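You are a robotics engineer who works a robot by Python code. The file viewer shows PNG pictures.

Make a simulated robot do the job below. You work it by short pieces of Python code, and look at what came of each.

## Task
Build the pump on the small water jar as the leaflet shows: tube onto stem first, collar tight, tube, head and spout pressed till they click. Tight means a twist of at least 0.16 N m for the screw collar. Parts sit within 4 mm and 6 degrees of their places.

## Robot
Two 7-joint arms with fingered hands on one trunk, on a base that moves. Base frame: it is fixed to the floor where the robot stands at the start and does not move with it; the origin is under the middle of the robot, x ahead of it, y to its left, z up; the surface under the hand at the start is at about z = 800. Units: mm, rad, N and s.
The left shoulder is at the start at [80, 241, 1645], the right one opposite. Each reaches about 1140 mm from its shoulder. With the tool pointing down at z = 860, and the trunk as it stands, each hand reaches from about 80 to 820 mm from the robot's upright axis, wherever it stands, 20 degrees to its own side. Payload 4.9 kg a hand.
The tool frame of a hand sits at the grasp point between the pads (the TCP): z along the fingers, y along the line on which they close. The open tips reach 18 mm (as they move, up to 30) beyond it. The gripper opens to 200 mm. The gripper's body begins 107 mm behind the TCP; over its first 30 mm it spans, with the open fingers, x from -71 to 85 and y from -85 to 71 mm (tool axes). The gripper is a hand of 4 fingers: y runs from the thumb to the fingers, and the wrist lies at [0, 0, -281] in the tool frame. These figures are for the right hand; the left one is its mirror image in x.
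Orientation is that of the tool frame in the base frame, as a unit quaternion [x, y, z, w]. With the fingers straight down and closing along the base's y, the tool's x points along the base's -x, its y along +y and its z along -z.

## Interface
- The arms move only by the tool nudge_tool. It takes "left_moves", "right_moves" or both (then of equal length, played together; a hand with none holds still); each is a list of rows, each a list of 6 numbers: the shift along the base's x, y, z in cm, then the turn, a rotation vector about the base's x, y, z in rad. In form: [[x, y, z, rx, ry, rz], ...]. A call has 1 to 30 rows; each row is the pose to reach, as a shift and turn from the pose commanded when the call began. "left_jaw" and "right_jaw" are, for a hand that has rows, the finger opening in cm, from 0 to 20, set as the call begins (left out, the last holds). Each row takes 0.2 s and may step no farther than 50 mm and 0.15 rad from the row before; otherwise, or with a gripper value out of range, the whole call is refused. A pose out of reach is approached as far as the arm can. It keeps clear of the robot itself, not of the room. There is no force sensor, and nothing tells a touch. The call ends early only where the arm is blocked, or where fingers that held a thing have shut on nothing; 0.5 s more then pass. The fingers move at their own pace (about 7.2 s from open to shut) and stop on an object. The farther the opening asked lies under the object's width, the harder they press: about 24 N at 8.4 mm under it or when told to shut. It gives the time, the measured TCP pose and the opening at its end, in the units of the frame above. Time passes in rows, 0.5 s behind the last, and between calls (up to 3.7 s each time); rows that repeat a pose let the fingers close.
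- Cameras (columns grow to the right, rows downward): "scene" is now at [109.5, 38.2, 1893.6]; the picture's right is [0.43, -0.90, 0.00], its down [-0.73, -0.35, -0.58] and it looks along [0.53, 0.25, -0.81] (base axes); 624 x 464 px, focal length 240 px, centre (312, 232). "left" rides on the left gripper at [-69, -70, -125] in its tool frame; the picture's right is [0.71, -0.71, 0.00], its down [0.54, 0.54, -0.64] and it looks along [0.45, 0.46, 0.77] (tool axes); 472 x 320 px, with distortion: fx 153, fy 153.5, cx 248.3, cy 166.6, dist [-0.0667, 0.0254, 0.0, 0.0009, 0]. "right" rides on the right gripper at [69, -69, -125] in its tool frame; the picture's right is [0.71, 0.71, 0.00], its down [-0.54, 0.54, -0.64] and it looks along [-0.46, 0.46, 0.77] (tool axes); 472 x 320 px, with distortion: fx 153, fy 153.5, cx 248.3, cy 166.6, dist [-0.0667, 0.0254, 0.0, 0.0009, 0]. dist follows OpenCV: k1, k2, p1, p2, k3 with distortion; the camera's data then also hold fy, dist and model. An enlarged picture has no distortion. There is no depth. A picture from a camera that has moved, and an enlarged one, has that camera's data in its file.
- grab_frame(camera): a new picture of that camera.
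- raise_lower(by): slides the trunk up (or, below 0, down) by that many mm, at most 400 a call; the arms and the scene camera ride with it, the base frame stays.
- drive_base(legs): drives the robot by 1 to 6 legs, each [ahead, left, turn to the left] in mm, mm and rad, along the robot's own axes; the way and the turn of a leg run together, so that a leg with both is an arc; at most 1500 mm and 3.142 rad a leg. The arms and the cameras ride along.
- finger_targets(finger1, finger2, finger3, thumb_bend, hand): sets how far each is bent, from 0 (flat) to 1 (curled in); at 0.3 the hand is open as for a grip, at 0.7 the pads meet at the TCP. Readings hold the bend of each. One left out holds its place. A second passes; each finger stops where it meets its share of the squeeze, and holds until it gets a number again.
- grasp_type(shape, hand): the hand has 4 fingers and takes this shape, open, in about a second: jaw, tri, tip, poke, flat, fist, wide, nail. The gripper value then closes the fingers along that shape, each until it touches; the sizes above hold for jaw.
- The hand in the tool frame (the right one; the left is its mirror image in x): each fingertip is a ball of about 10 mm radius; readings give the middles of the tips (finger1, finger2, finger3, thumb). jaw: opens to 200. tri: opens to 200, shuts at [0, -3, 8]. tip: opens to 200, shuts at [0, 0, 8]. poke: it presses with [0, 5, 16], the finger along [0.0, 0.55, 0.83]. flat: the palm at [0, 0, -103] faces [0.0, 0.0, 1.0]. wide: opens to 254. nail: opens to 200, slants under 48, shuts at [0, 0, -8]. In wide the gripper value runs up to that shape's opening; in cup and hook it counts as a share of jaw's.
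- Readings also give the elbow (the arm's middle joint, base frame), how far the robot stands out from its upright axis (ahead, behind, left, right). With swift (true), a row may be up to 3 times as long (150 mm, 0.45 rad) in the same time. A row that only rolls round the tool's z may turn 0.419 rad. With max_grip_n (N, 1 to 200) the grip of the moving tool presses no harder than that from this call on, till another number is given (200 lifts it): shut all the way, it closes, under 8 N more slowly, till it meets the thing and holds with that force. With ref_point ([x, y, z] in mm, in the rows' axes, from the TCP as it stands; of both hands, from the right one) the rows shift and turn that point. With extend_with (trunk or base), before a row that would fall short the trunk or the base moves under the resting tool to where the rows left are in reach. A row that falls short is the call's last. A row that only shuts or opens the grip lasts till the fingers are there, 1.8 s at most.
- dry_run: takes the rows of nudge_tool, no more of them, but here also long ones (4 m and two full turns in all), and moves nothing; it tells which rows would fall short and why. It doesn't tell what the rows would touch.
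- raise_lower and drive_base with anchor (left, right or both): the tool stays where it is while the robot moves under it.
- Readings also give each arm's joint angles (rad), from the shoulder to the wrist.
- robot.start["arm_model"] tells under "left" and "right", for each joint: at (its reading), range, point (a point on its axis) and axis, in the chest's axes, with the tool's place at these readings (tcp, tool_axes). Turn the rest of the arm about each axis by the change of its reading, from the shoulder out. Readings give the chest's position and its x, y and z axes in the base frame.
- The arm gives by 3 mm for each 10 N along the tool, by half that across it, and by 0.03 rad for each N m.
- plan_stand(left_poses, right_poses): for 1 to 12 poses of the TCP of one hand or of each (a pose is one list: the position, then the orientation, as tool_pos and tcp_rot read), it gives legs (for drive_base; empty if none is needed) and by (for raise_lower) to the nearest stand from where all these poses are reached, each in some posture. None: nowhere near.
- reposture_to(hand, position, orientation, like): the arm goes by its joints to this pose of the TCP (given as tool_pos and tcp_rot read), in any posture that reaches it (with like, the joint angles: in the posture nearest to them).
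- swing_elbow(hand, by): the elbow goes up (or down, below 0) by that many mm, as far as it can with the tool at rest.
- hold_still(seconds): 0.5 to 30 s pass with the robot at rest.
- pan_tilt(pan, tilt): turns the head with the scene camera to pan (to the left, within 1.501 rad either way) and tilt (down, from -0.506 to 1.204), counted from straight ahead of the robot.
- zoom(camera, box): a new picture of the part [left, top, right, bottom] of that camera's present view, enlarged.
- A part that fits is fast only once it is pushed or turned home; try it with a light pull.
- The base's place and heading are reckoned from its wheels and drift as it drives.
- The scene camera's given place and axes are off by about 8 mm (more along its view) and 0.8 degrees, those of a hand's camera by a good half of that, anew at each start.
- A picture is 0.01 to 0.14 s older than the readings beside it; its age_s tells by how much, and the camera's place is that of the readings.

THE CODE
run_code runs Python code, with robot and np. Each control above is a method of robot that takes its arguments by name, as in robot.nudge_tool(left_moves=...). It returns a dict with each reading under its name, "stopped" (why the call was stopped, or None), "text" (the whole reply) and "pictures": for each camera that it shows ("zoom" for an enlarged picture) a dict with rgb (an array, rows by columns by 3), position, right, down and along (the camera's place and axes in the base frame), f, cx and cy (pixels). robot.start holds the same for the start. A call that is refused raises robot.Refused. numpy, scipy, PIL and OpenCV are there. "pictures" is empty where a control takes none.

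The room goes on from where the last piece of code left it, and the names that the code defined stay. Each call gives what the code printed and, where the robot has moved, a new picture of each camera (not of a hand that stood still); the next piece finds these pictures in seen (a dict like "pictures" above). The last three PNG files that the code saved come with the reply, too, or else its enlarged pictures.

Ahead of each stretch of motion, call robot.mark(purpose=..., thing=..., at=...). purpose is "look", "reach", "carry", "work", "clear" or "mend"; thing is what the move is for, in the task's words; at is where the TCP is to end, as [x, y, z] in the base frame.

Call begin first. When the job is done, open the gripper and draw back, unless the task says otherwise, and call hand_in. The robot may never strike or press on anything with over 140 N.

Request:
begin()

```text
The code runs in /workdir/runs/start0.
time_s: 0.0
left_tool_pos: [419.0, 803.0, 1164.6]
left_tcp_rot: [-0.001, 1.0, -0.001, -0.001]
left_opening: 200.0
left_shape: jaw
left_bend: [0.3, 0.3, 0.3, 0.3]
left_fingertips: [[-110.2, -0.2, 8.0], [0.2, 110.7, 7.8], [110.0, -0.3, 8.8], [0.4, -109.2, 7.8]]
left_joint angles: [0.265, 1.183, 1.58, 1.525, -1.182, -1.545, -0.227]
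left_elbow: [464.0, 391.7, 1475.5]
right_tool_pos: [634.1, -82.3, 1093.9]
right_tcp_rot: [0.0, 1.0, -0.001, 0.0]
right_opening: 200.0
right_shape: jaw
right_bend: [0.3, 0.3, 0.3, 0.3]
right_fingertips: [[108.9, 0.3, 7.7], [0.3, 108.7, 7.9], [-109.1, 0.5, 8.1], [-0.2, -110.2, 7.5]]
right_joint angles: [0.051, 0.347, -0.412, 1.7, 0.15, -2.012, -1.166]
right_elbow: [268.3, -233.6, 1237.9]
trunk travel left (down, up): [-662.0, 178.0]
robot x, y, heading: [0.3, 0.9, 0.002]
stands out: [755.0, 300.0, 923.0, 320.0]
chest position: [6.8, 3.5, 1644.3]
chest axes: [[1.0, 0.0, -0.0042], [0.0, 1.0, -0.002], [0.0042, 0.002, 1.0]]
head pan, tilt: [0.449, 0.942]
at 0 s; pictures: scene, right, left
```

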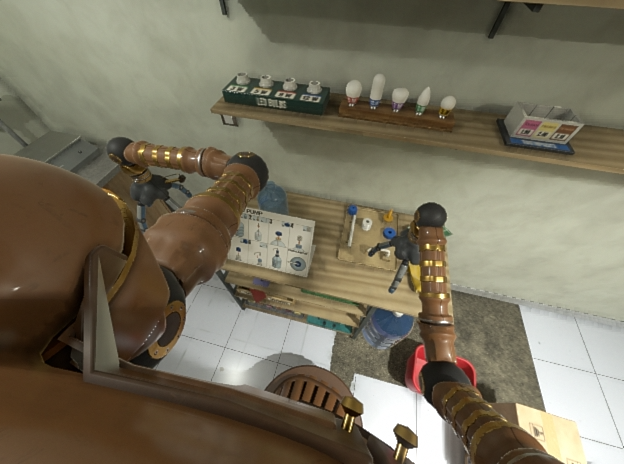

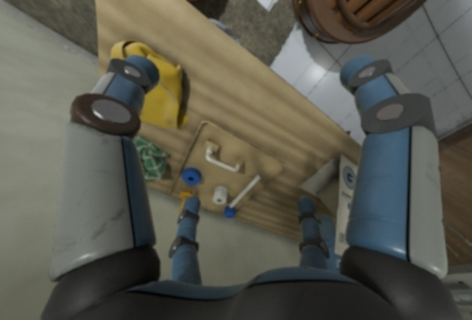

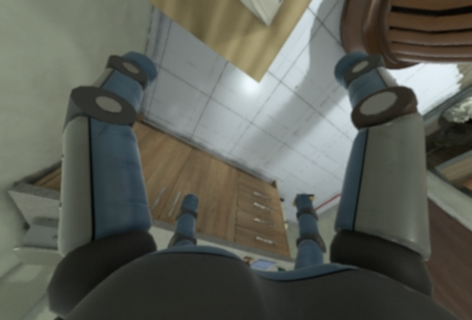

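```python
from PIL import Image
import json
print(robot.start.keys())
print(robot.start["arm_model"])
def save(p,name,scale=1):
    im=Image.fromarray(p['rgb'])
    if scale!=1: im=im.resize((int(im.width*scale),int(im.height*scale)),Image.LANCZOS)
    im.save(name)
z1=robot.zoom(camera="scene",box=[220,195,324,285])['pictures']['zoom']
z2=robot.zoom(camera="scene",box=[330,195,434,275])['pictures']['zoom']
z3=robot.zoom(camera="right",box=[160,120,290,230])['pictures']['zoom']
for z in (z1,z2,z3): print({k:(v.shape if k=='rgb' else v) for k,v in z.items()})
save(z1,'a.png',2);save(z2,'b.png',2);save(z3,'c.png',2)
```

```text
dict_keys(['stopped', 'text', 'time_s', 'left_tool_pos', 'left_tcp_rot', 'left_opening', 'left_shape', 'left_bend', 'left_fingertips', 'left_joint angles', 'left_elbow', 'right_tool_pos', 'right_tcp_rot', 'right_opening', 'right_shape', 'right_bend', 'right_fingertips', 'right_joint angles', 'right_elbow', 'trunk travel left (down, up)', 'robot x, y, heading', 'stands out', 'chest position', 'chest axes', 'head pan, tilt', 'pictures', 'arm_model'])
{'left': {'at': [0.26599, 1.18368, 1.58022, 1.52507, -1.18106, -1.54462, -0.22777], 'range': [[-1.8675, 1.8675], [-1.15192, 2.16421], [-2.56563, 2.56563], [0.03491, 2.56563], [-2.86234, 2.86234], [-2.00713, 2.00713], [-3.00197, 3.00197]], 'point': [[72.6, 237.5, 111.2], [73.1, 237.7, 0.9], [193.1, 270.4, -49.2], [462.3, 386.8, -166.3], [470.1, 523.7, -185.1], [406.9, 797.1, -192.1], [407.4, 797.3, -262.1]], 'axis': [[-0.0042, -0.002, 1.0], [0.2629, -0.9648, -0.0008], [-0.895, -0.2442, 0.3733], [0.3579, 0.1065, 0.9277], [0.2251, -0.974, 0.025], [0.9742, 0.2254, 0.0079], [-0.0074, -0.0029, 1.0]], 'slides': [False, False, False, False, False, False, False], 'tcp': [408.9, 797.9, -472.8], 'tool_axes': [[-1.0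, 0.0004, -0.0074], [0.0003, 1.0, 0.0029], [0.0074, 0.0029, -1.0]]}, 'right': {'at': [0.05027, 0.34662, -0.4126, 1.7003, 0.15097, -2.01202, -1.16518], 'range': [[-1.8675, 1.8675], [-1.15192, 2.16421], [-2.56563, 2.56563], [0.03491, 2.56563], [-2.86234, 2.86234], [-2.00713, 2.00713], [-3.00197, 3.00197]], 'point': [[72.6, -244.4, 110.3], [73.1, -244.2, 0.0], [119.1, -246.2, -126.0], [263.0, -236.2, -406.9], [391.1, -188.0, -386.4], [623.4, -88.2, -264.6], [623.9, -88.0, -334.6]], 'axis': [[0.0042, 0.002, -1.0], [-0.0503, -0.9987, -0.0022], [0.3432, -0.0152, -0.9391], [0.3301, -0.9341, 0.1358], [0.8277, 0.3556, 0.4342], [0.3946, -0.9189, 0.0004], [0.0074, 0.0028, -1.0]], 'slides': [False, False, False, False, False, False, False], 'tcp': [625.5, -87.4, -545.3], 'tool_axes': [[-1.0, 0.0, -0.0074], [-0.0001, 1.0, 0.0028], [0.0074, 0.0028, -1.0]]}}
{'position': array([ 109.5,   38.2, 1893.6]), 'right': array([ 0.4338, -0.901 ,  0.    ]), 'down': array([-0.731 , -0.3519, -0.5847]), 'along': array([ 0.5268,  0.2537, -0.8112]), 'f': 1237.2, 'cx': 518.2, 'cy': 190.8, 'age_s': 0.022, 'rgb': (464, 624, 3)}
{'position': array([ 109.5,   38.2, 1893.6]), 'right': array([ 0.4338, -0.901 ,  0.    ]), 'down': array([-0.731 , -0.3519, -0.5847]), 'along': array([ 0.5268,  0.2537, -0.8112]), 'f': 1391.9, 'cx': -94.0, 'cy': 214.6, 'age_s': 0.022, 'rgb': (464, 624, 3)}
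{'position': array([ 565.9, -153.1, 1219.8]), 'right': array([-7.073e-01,  7.069e-01,  7.000e-04]), 'down': array([0.5422, 0.5419, 0.6421]), 'along': array([ 0.4535,  0.4546, -0.7666]), 'f': 432.6, 'cx': 304.8, 'cy': 134.6, 'age_s': 0.026, 'rgb': (319, 472, 3)}
at 0 s; pictures: a.png, b.png, c.png
```

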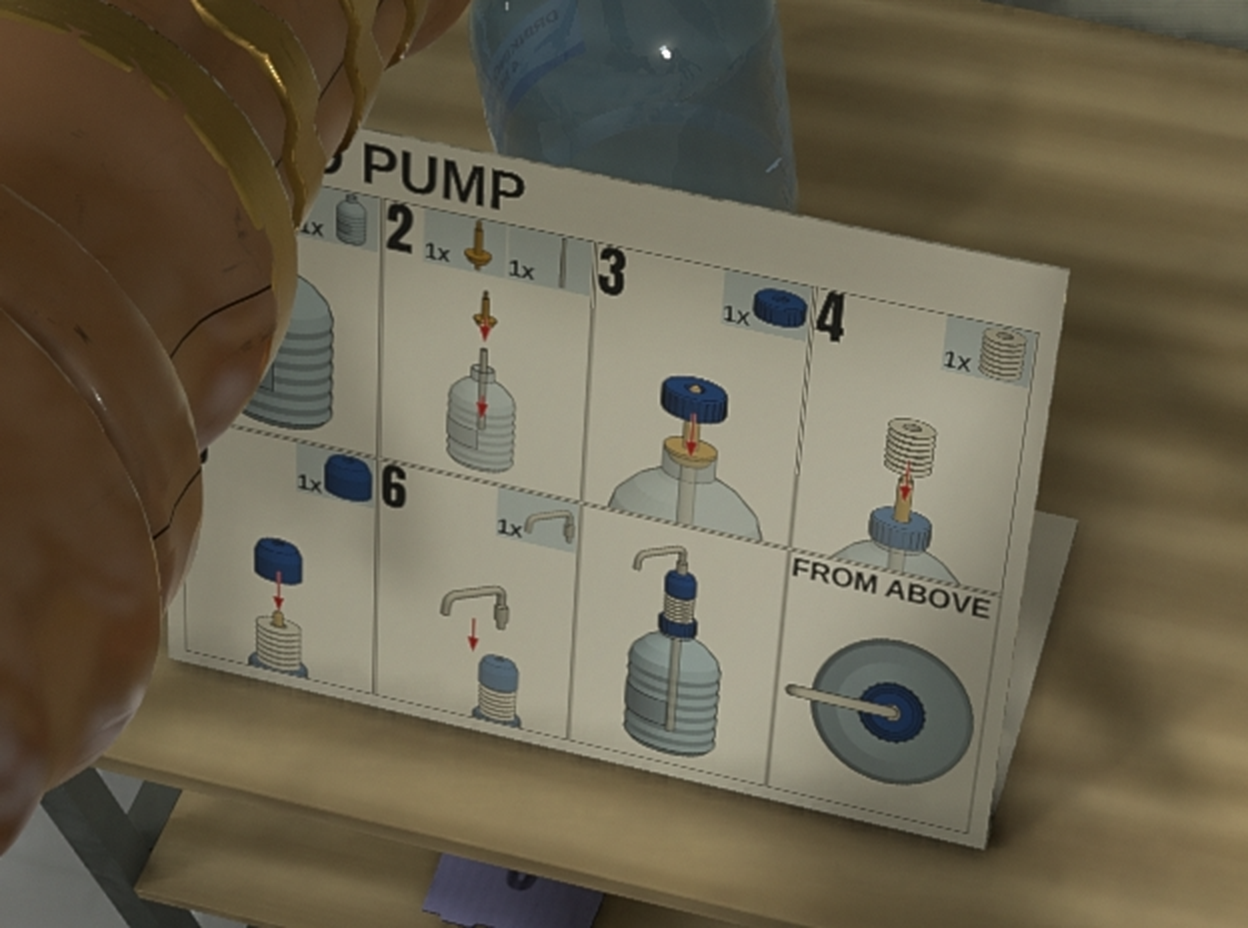

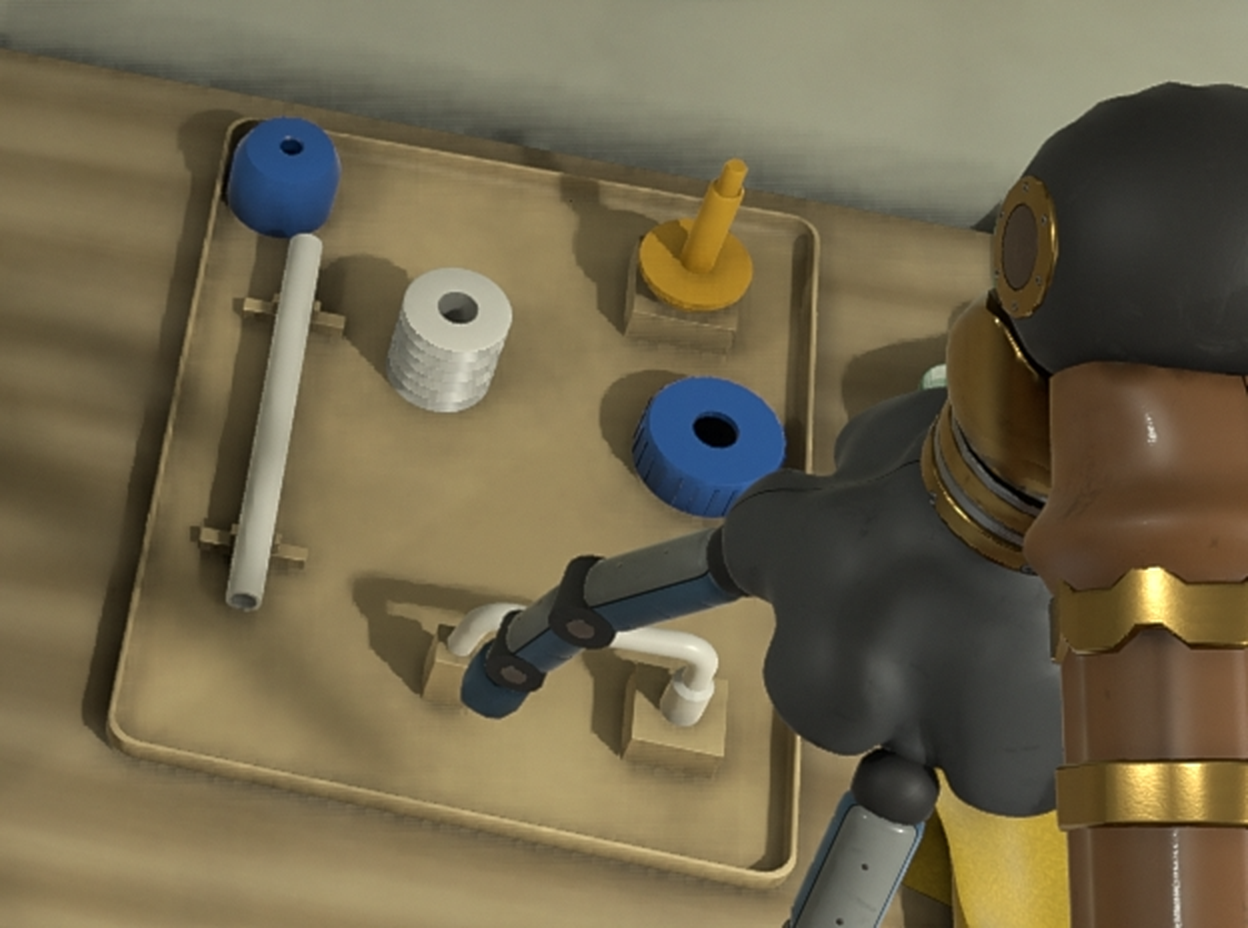

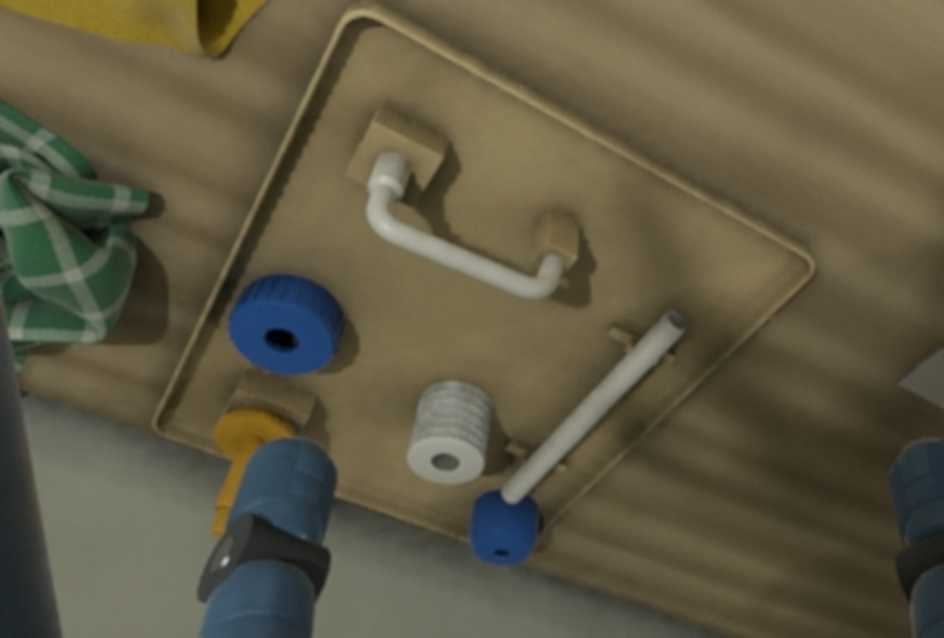

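```python
z4=robot.zoom(camera="scene",box=[225,160,329,237])['pictures']['zoom']
z5=robot.zoom(camera="scene",box=[190,140,490,363])['pictures']['zoom']
z6=robot.zoom(camera="scene",box=[226,205,330,282])['pictures']['zoom']
save(z4,'a.png',2);save(z5,'b.png',2);save(z6,'c.png',3)
```

```text
at 0 s; pictures: a.png, b.png, c.png
```

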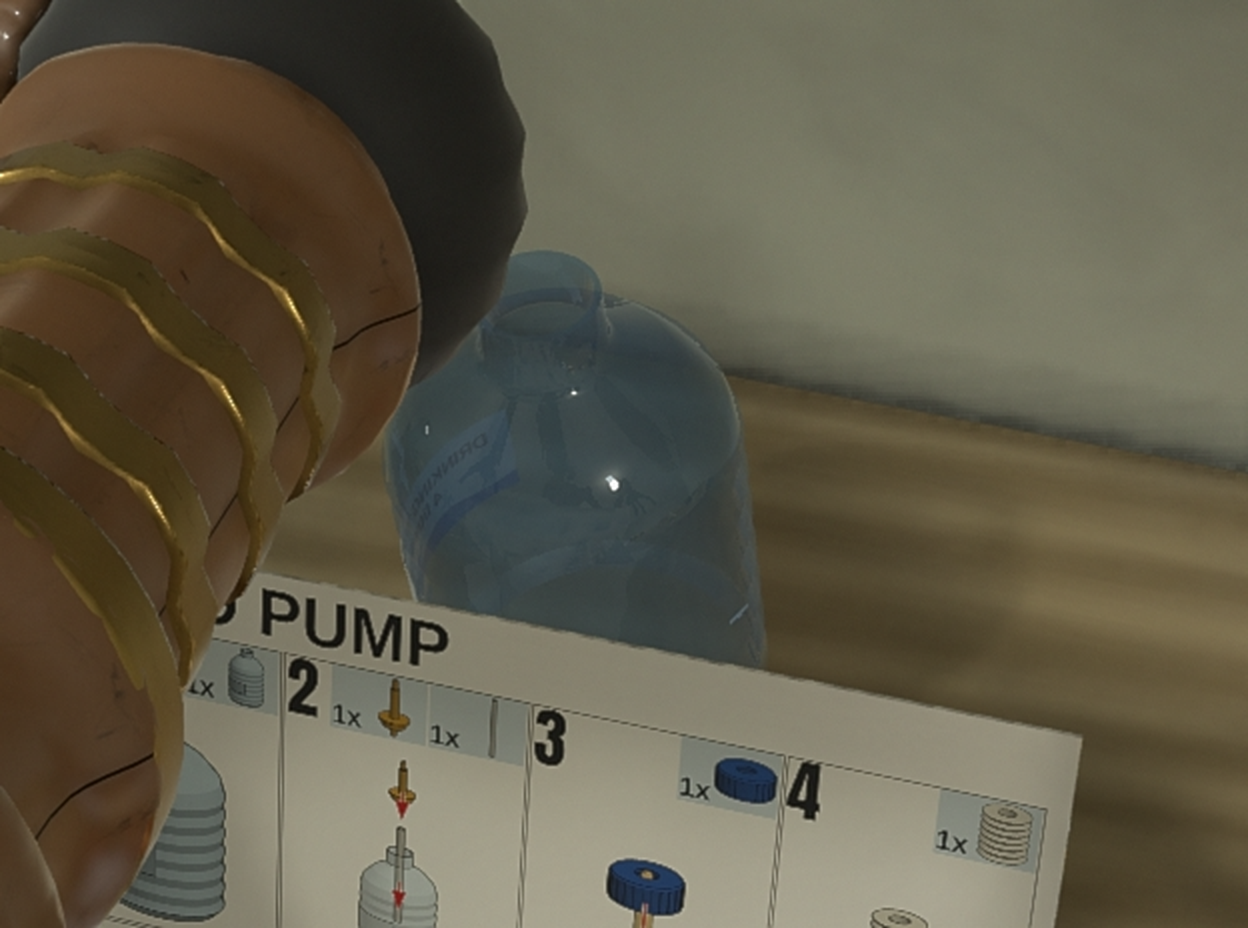

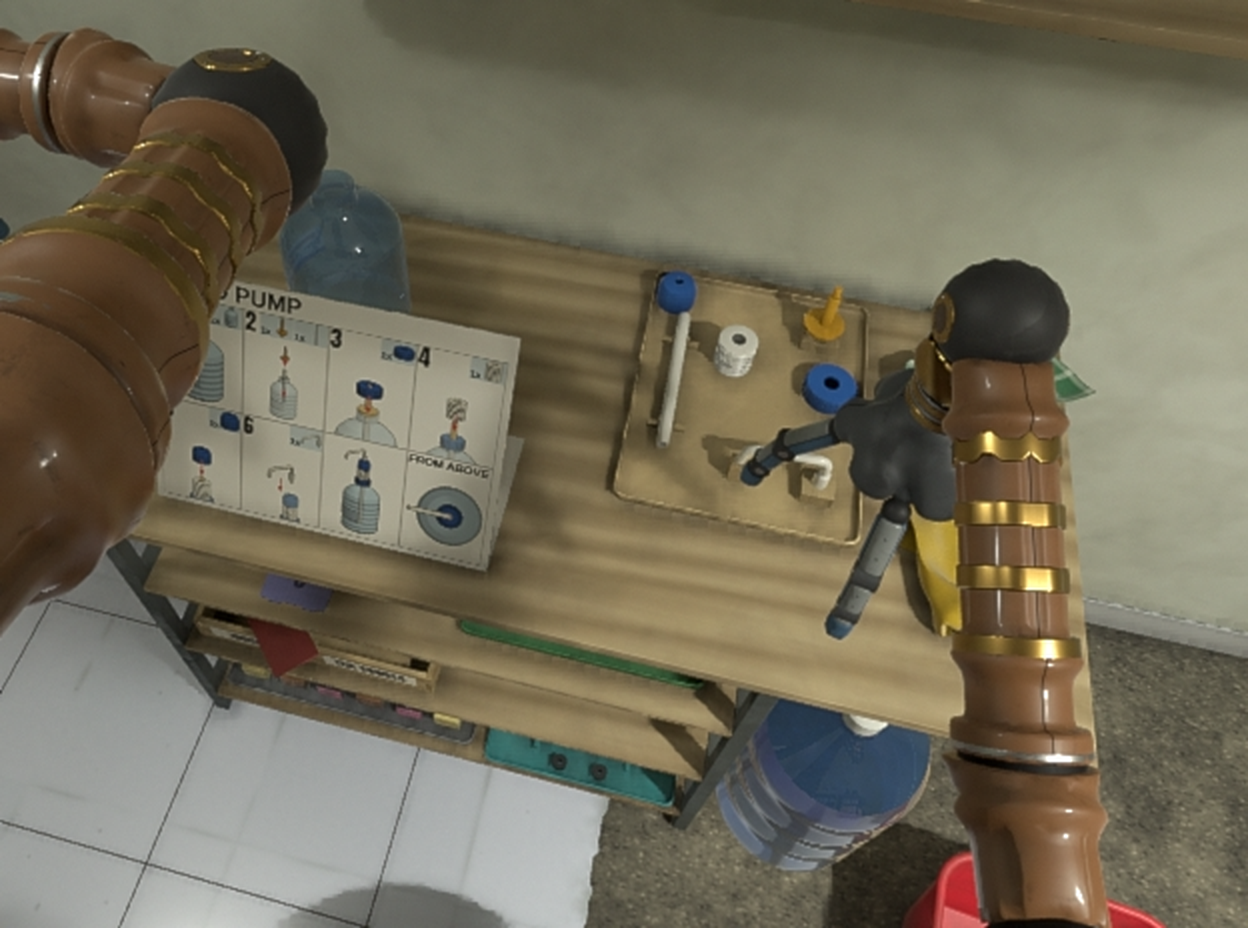

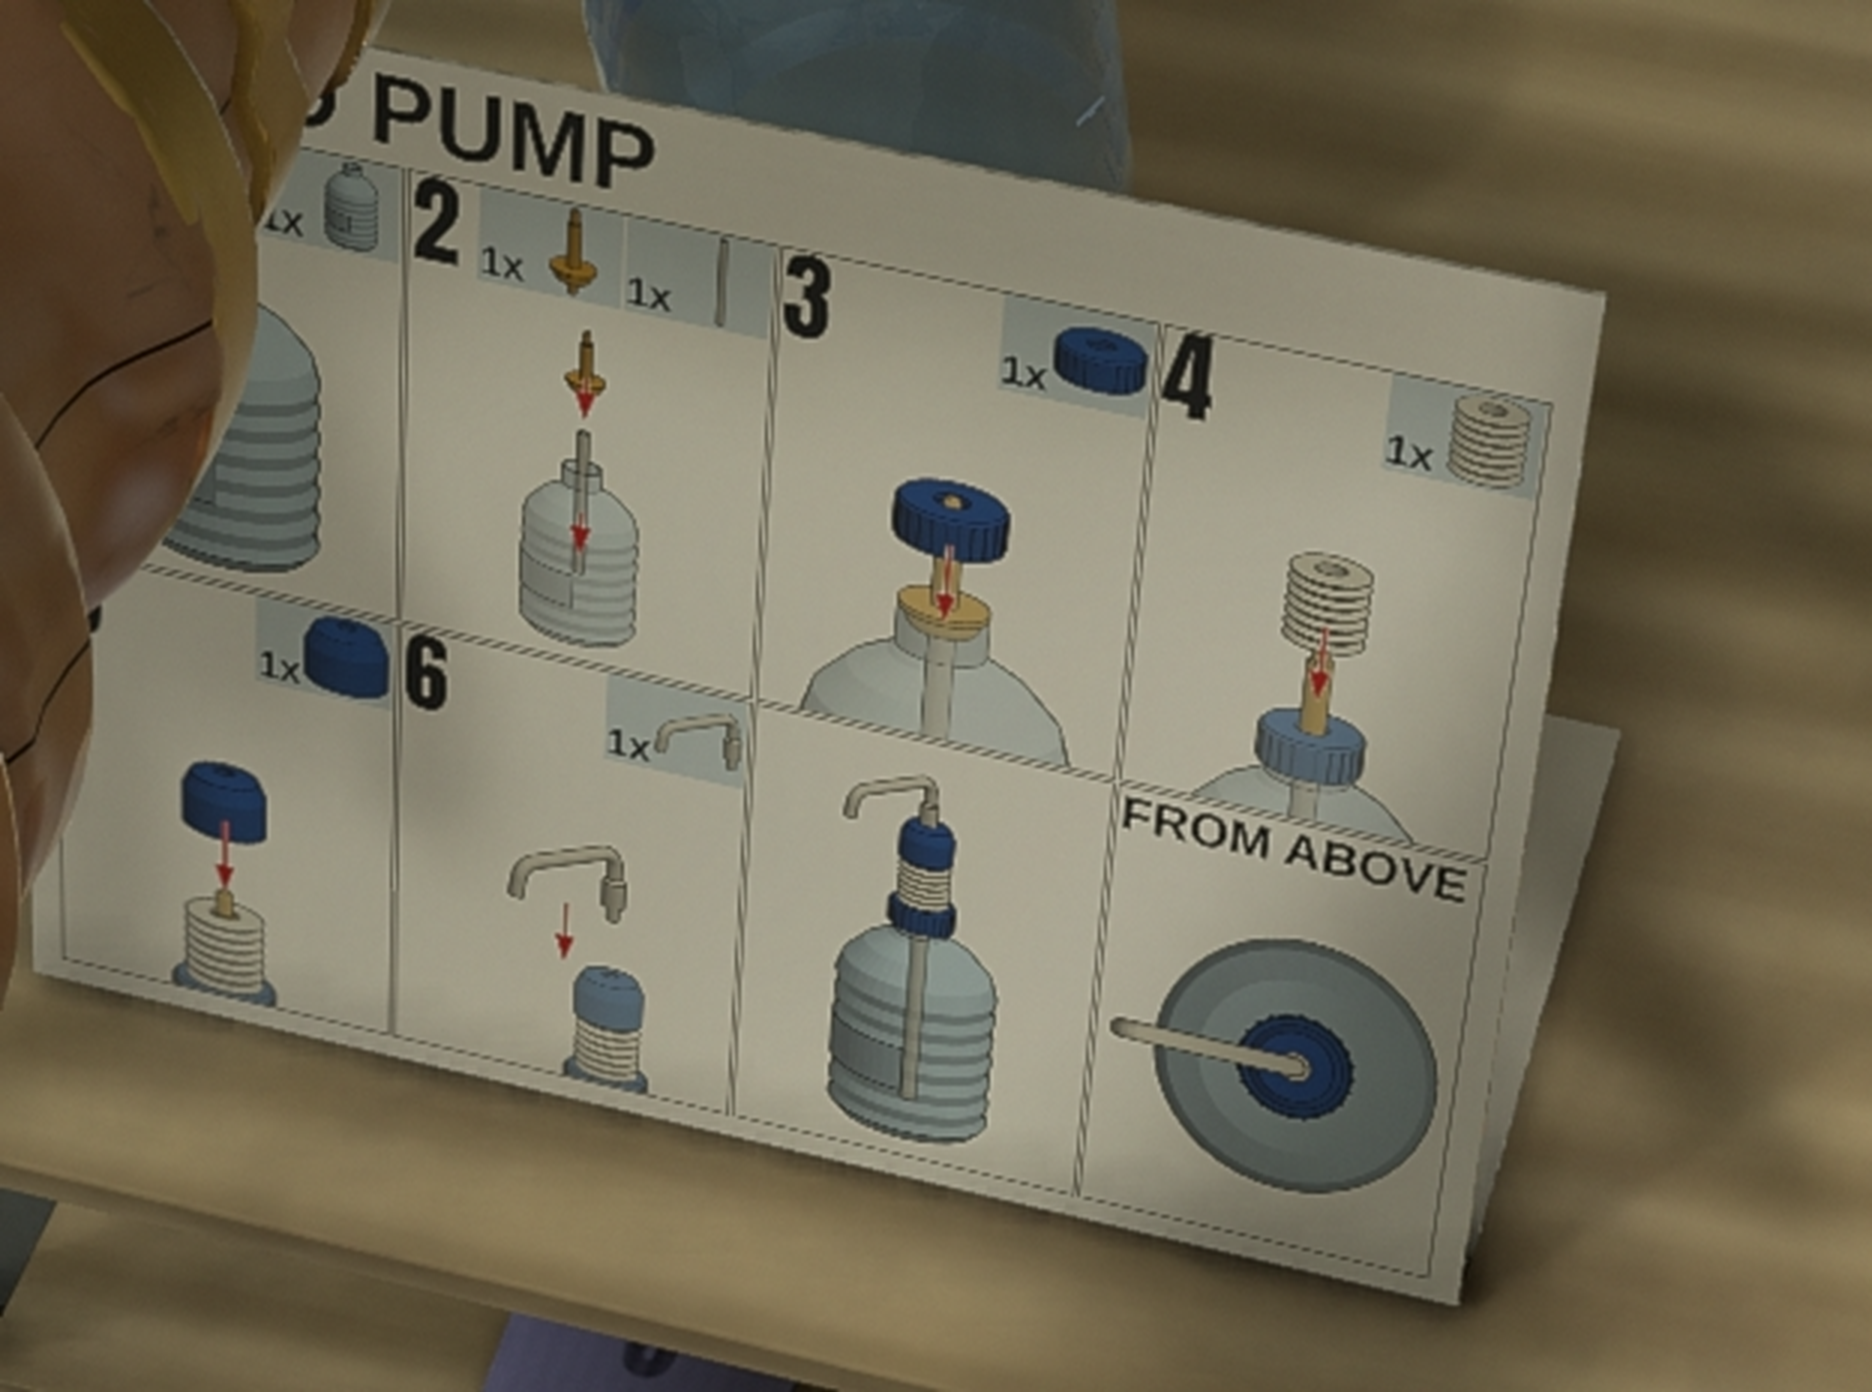

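```python
import cv2
from scipy.spatial.transform import Rotation as Rot
np.set_printoptions(precision=1,suppress=True)
def ray(p,u,v,s=1):
    u=u/s; v=v/s
    if 'dist' in p and p['dist'] is not None:
        K=np.array([[p['f'],0,p['cx']],[0,p.get('fy',p['f']),p['cy']],[0,0,1]])
        x,y=cv2.undistortPoints(np.array([[[u,v]]],float),K,np.array(p['dist'],float))[0,0]
    else:
        x=(u-p['cx'])/p['f']; y=(v-p['cy'])/p['f']
    d=x*np.array(p['right'])+y*np.array(p['down'])+np.array(p['along'])
    return np.array(p['position'],float),d/np.linalg.norm(d)
def atz(p,u,v,z,s=1):
    o,d=ray(p,u,v,s); return o+d*(z-o[2])/d[2]
def tri(*rays):
    A=np.zeros((3,3));b=np.zeros(3)
    for o,d in rays:
        M=np.eye(3)-np.outer(d,d);A+=M;b+=M@o
    x=np.linalg.solve(A,b)
    return x,[round(float(np.linalg.norm(np.cross(x-o,d))),1) for o,d in rays]
def proj(p,X,s=1):
    d=np.array(X,float)-p['position']
    z=d@p['along']
    return np.stack([(d@p['right']/z*p['f']+p['cx'])*s,(d@p['down']/z*p['f']+p['cy'])*s],-1)
pairs={'head hole':((291,146),(501,552)),'bellows hole':((457,307),(445,461)),'collar hole':((716,429),(281,339)),'tube near':((243,601),(676,320)),'tube far':((307,240),(511,497)),
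'tray nl':((112,740),(815,262)),'tray nr':((790,880),(357,6)),'tray fr':((815,220),(154,430)),'stem tip':((736,165),(219,532))}
for k,(a,b) in pairs.items():
    print(k,*tri(ray(z2,*a,2),ray(z3,*b,2)))
for n,(u,v) in {'table far1':(420,218),'table far2':(930,310),'table near1':(130,535),'table near2':(950,738),'right edge':(1085,600),'leaf br':(487,570),'leaf bl':(158,495),'leaf back r':(523,438)}.items():
    print(n,atz(z5,u,v,800,2))
for z in (1000,1020,1040,1060): print('jar mouth',atz(z4,542,292,z,2))
for z in (950,980,1000,1020): print('leaf top r',atz(z5,519,338,z,2),atz(z5,235,285,z,2))
```

```text
head hole [1069.3  228.3  828.3] [1.7, 1.7]
bellows hole [1001.6  119.2  833.5] [1.8, 1.8]
collar hole [1017.1  -15.8  795.1] [2.9, 2.9]
tube near [814.4 157.1 802.7] [1.5, 1.5]
tube far [1031.3  203.3  807.4] [1.2, 1.2]
tray nl [720.7 183.8 800.6] [2.1, 2.1]
tray nr [ 803.3 -112.2  766.3] [3.8, 3.8]
tray fr [1176.   -29.   789.5] [4.5, 4.5]
stem tip [1093.    19.4  894.3] [4.5, 4.5]
table far1 [1042.   636.3  800. ]
table far2 [1196.1 -106.7  800. ]
table near1 [414.7 695.1 800. ]
table near2 [ 601.9 -252.3  800. ]
right edge [ 830.5 -362.6  800. ]
leaf br [561.7 283.2 800. ]
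leaf bl [474.6 698.7 800. ]
leaf back r [748.8 323.9 800. ]
jar mouth [ 877.3  656.8 1000. ]
jar mouth [ 860.1  643.  1020. ]
jar mouth [ 843.   629.1 1040. ]
jar mouth [ 825.8  615.3 1060. ]
leaf top r [788.1 349.8 950. ] [710.2 706.8 950. ]
leaf top r [766.6 339.9 980. ] [691.1 685.5 980. ]
leaf top r [ 752.2  333.3 1000. ] [ 678.4  671.3 1000. ]
leaf top r [ 737.8  326.7 1020. ] [ 665.7  657.2 1020. ]
at 0 s; pictures: none, as the robot has not moved
```

```python
z7=robot.zoom(camera="scene",box=[190,40,410,200])['pictures']['zoom']
z8=robot.zoom(camera="scene",box=[0,0,624,464])['pictures']['zoom']
z9=robot.zoom(camera="left",box=[0,0,472,320])['pictures']['zoom']
S0=robot.start['pictures']
print({k:v for k,v in S0['left'].items() if k!='rgb'})
save(z7,'a.png',2);save(z8,'b.png',2);save(z9,'c.png',2.5)
```

```text
{'position': array([ 488.7,  733.9, 1290.9]), 'right': array([-0.7, -0.7,  0. ]), 'down': array([-0.5,  0.5,  0.6]), 'along': array([-0.5,  0.5, -0.8]), 'f': 153.0, 'cx': 248.3, 'cy': 166.6, 'fy': 153.5, 'dist': array([-0.1,  0. ,  0. ,  0. ,  0. ]), 'model': 'radial', 'age_s': 0.033}
at 0 s; pictures: a.png, b.png, c.png
```

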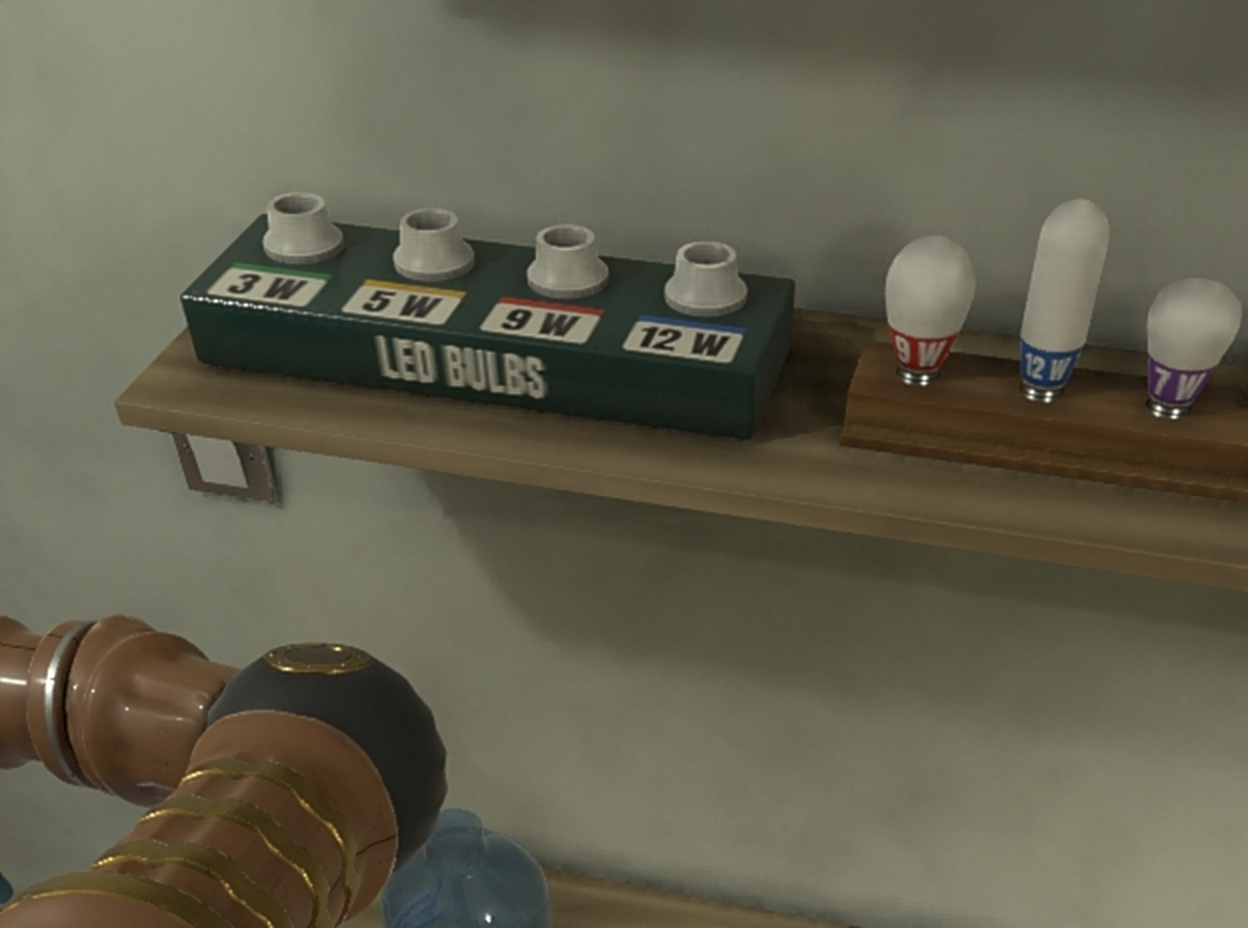

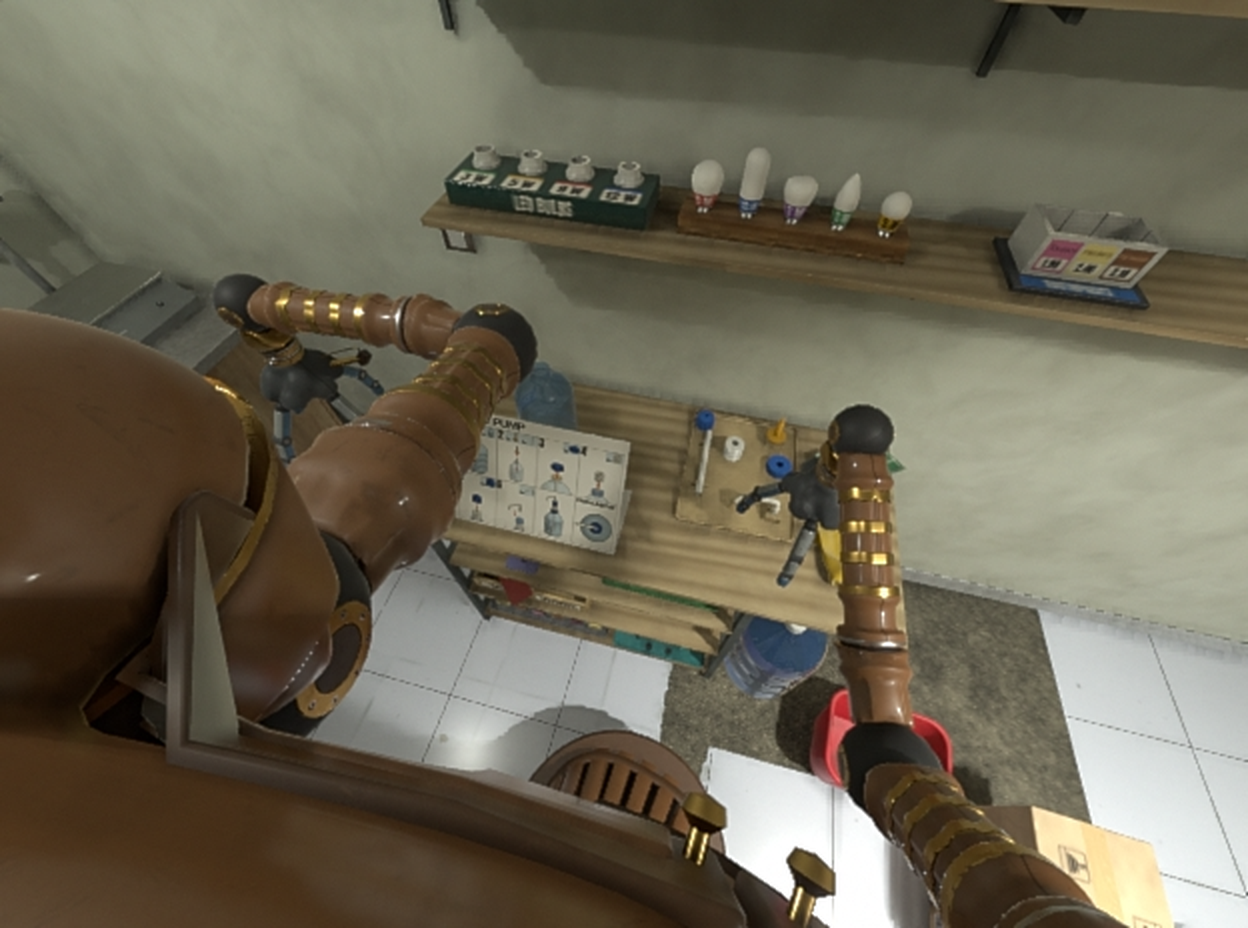

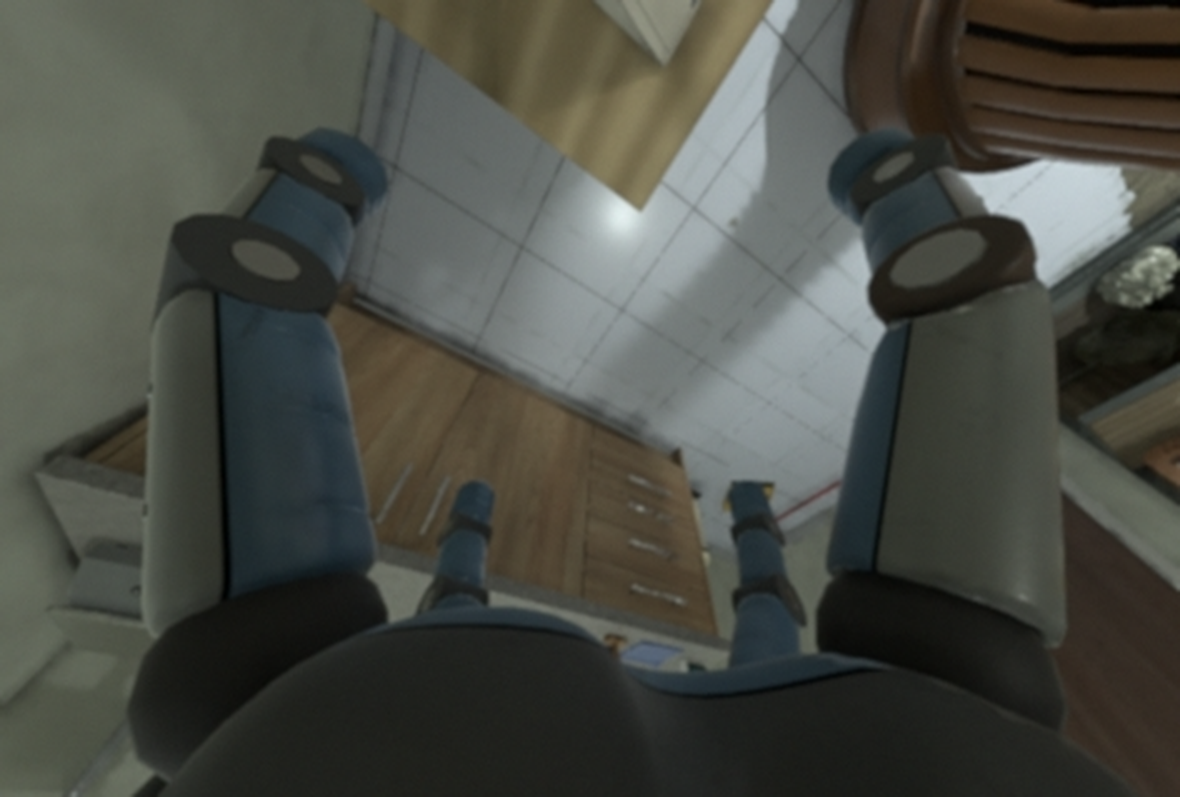

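```python
TH=0.2
A=np.array([np.cos(TH),np.sin(TH),0]);B=np.array([-np.sin(TH),np.cos(TH),0]);Z=np.array([0,0,1.])
def ab(X): X=np.array(X,float); return np.array([X@A,X@B,X[2]])
def W(a,b,z): return a*A+b*B+z*Z
def ata(p,u,v,a,s=1):
    o,d=ray(p,u,v,s); return o+d*(a-o@A)/(d@A)
print('wall/floor',ab(atz(z8,910,585,0,2)),ab(atz(z8,1240,660,0,2)))
print('table far',ab(atz(z5,420,218,800,2)),ab(atz(z5,930,310,800,2)))
for wa in (1160,1190,1220):
    bk=ata(z8,930,222,wa,2);bk2=ata(z8,1240,258,wa,2)
    print(wa,'shelf back',ab(bk),ab(bk2),'front',ab(atz(z8,422,219,bk[2],2)),ab(atz(z8,1240,340,bk[2],2)))
print('counter',ab(atz(z9,355,300,0,2.5)),ab(atz(z9,675,450,0,2.5)))
print('table corner',ab(atz(z9,641,210,800,2.5)),ab(atz(z9,370,5,800,2.5)),ab(atz(z9,770,5,800,2.5)),'leaf bl',ab(atz(z9,665,65,800,2.5)))
X,e=tri(ray(z9,665,65,2.5),ray(z6,34,970,3));print('leaf bl tri',ab(X),e)
print('legs',ab(atz(z8,488,618,0,2)),ab(atz(z8,705,677,0,2)))
print('big jar',ab(atz(z8,760,697,0,2)),'red',ab(atz(z8,812,770,120,2)),ab(atz(z8,835,692,120,2)),'base front',ab(atz(z8,620,731,200,2)))
print('box',ab(atz(z8,985,808,300,2)))
```

```text
wall/floor [1132.5 -940.1    0. ] [ 1127.6 -2114.9     0. ]
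table far [1147.6  416.6  800. ] [1151.  -342.2  800. ]
1160 shelf back [1160.  -332.6 1411.8] [1160.  -853.  1413.7] front [ 927.3  630.  1411.8] [ 907.4 -749.5 1411.8]
1190 shelf back [1190.  -342.6 1397.9] [1190.  -878.  1399.9] front [ 950.6  647.7 1397.9] [ 930.1 -771.4 1397.9]
1220 shelf back [1220.  -352.6 1384.1] [1220.  -902.9 1386.1] front [ 973.9  665.3 1384.1] [ 952.9 -793.4 1384.1]
counter [1117.8 1589.3    0. ] [-349.6 1547.     0. ]
table corner [547.4 682.  800. ] [848.3 684.2 800. ] [547.2 484.8 800. ] leaf bl [601.8 568.  800. ]
leaf bl tri [598.3 574.5 825.8] [5.9, 5.9]
legs [578.8 687.9   0. ] [ 573.5 -175.6    0. ]
big jar [ 555.4 -377.8    0. ] red [ 357.3 -528.   120. ] [ 605.8 -598.2  120. ] base front [304.5  76.8 200. ]
box [ 358.8 -927.4  300. ]
at 0 s; pictures: none, as the robot has not moved
```

```python
from PIL import ImageDraw
def zoom(cam,box): return robot.zoom(camera=cam,box=[int(round(x)) for x in box])['pictures']['zoom']
def tips(st,h):
    R=Rot.from_quat(st[h+'_tcp_rot']); return np.array(st[h+'_tool_pos'])+R.apply(np.array(st[h+'_fingertips']))
def draw(p,name,s=2,pts=(),balls=(),lines=()):
    im=Image.fromarray(p['rgb']); im=im.resize((int(im.width*s),int(im.height*s)),Image.LANCZOS); d=ImageDraw.Draw(im)
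    for X in pts:
        u,v=proj(p,X,s); d.line([u-5,v,u+5,v],fill='red'); d.line([u,v-5,u,v+5],fill='red')
    for X,r in balls:
        X=np.array(X,float); n=X-p['position'];L=np.linalg.norm(n);n/=L
        e1=np.cross(n,[0.3,0.2,1]);e1/=np.linalg.norm(e1);e2=np.cross(n,e1);t=np.linspace(0,2*np.pi,40)[:,None]
        d.line([tuple(q) for q in proj(p,X+r*(np.cos(t)*e1+np.sin(t)*e2),s)],fill='yellow')
    for Ls in lines: d.line([tuple(q) for q in proj(p,np.array(Ls),s)],fill='lime')
    im.save(name)
ST=robot.start
ref0={}
ref0['hand']=zoom('scene',[355,225,459,302])
ref0['shelfL']=zoom('scene',[200,65,304,142])
ref0['shelfM']=zoom('scene',[320,65,424,142])
ref0['tray']=zoom('scene',[320,195,424,272])
ref0['r1']=zoom('right',[165,160,244,213]); ref0['r2']=zoom('right',[195,135,274,188])
draw(ref0['hand'],'a.png',2,balls=[(t,10) for t in tips(ST,'right')])
zr=zoom('right',[60,20,412,260]); ref0['rwide']=zr
draw(zr,'b.png',2.5,balls=[(t,10) for t in tips(ST,'right')])
draw(ref0['r2'],'c.png',2.5)
```

```text
at 0 s; pictures: a.png, b.png, c.png
```

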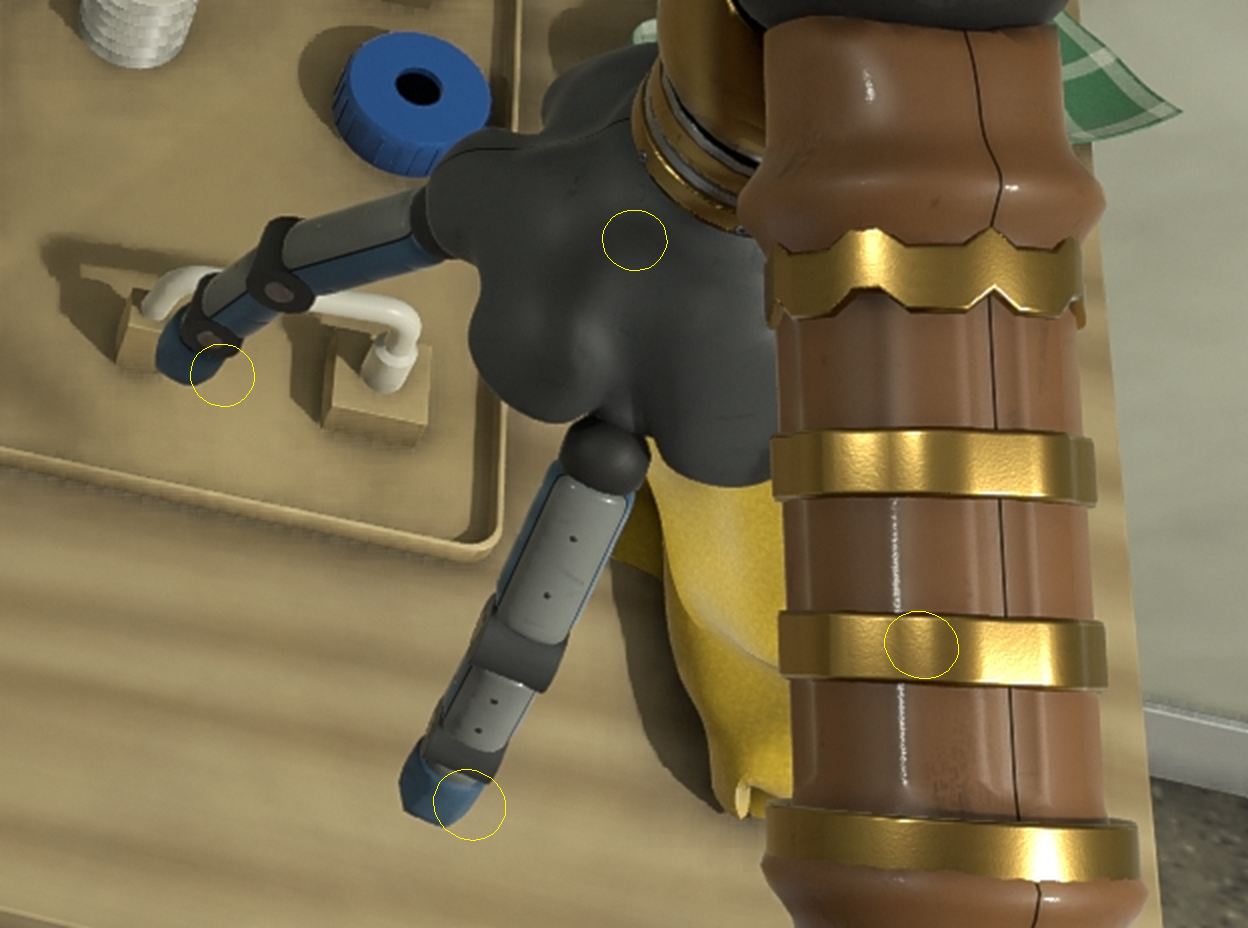

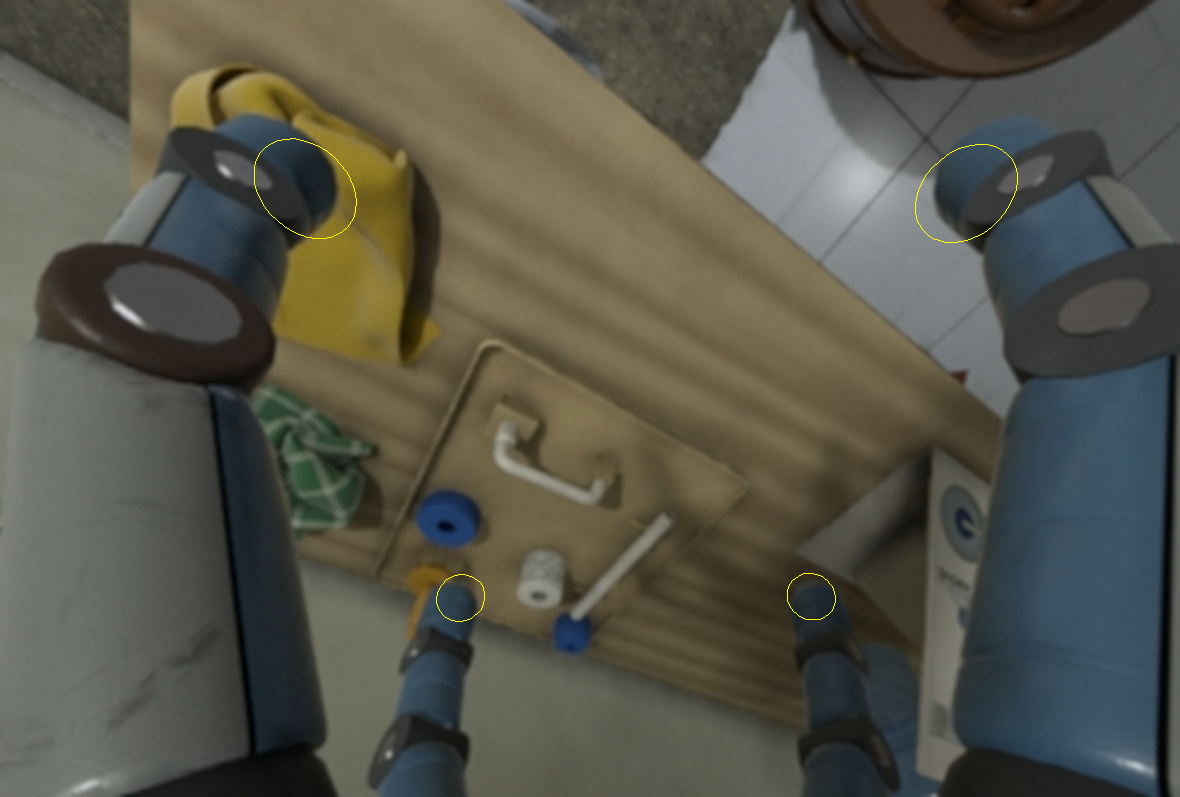

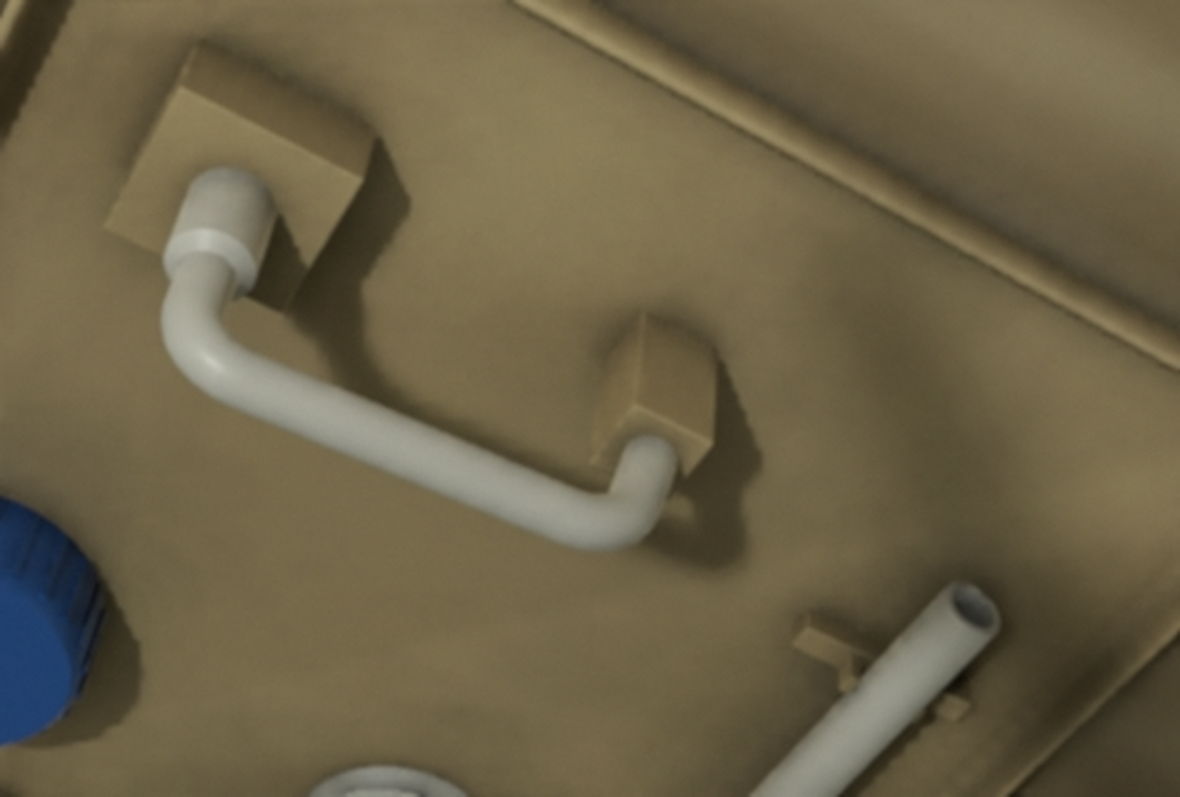

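```python
AM=robot.start['arm_model']
def show(st):
    global ST; ST=st
    print('t',st['time_s'],'stopped',st['stopped'],'base',st['robot x, y, heading'],'chest z',st['chest position'][2])
    for h in('left','right'):
        R=Rot.from_quat(st[h+'_tcp_rot']).as_matrix()
        print(h,'abz',ab(st[h+'_tool_pos']),'zax',np.round(ab(R[:,2]),3).tolist(),'yax',np.round(ab(R[:,1]),3).tolist(),'open',st[h+'_opening'],'q',np.round(st[h+'_joint angles'],2).tolist(),'elb',ab(st[h+'_elbow']))
robot.mark(purpose='reach',thing='pump parts on the bench',at=list(ST['right_tool_pos']))
st=robot.drive_base(legs=[[203,121,0.4]],anchor='both'); show(st)
st=robot.pan_tilt(pan=-0.05,tilt=0.9); show(st); print(st['stands out'])
```

```text
t 8.1 stopped None base [171.5, 155.3, 0.402] chest z 1644.0
left abz [ 570.4  698.5 1166.5] zax [0.001, 0.006, -1.0] yax [0.201, 0.98, 0.006] open 200.1 q [-0.5, 1.14, 1.78, 2.08, -1.09, -1.61, -0.44] elb [ 626.1  289.1 1452.3]
right abz [ 605.5 -211.6 1093.8] zax [-0.0, -0.002, -1.0] yax [0.197, 0.98, -0.002] open 200.0 q [1.86, 1.18, -2.23, 2.38, 0.83, -1.46, -0.48] elb [ 323.9 -507.9 1450.5]
t 9.4 stopped None base [171.5, 155.3, 0.402] chest z 1644.0
left abz [ 570.4  698.6 1166.4] zax [0.001, 0.006, -1.0] yax [0.201, 0.98, 0.006] open 200.1 q [-0.5, 1.14, 1.78, 2.08, -1.09, -1.61, -0.44] elb [ 626.1  289.1 1452.3]
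right abz [ 605.6 -211.4 1093.8] zax [0.002, -0.0, -1.0] yax [0.197, 0.98, -0.0] open 200.0 q [1.86, 1.18, -2.23, 2.38, 0.83, -1.46, -0.48] elb [ 323.9 -507.9 1450.5]
[591.0, 300.0, 612.0, 733.0]
at 9 s; pictures: scene, right, left
```

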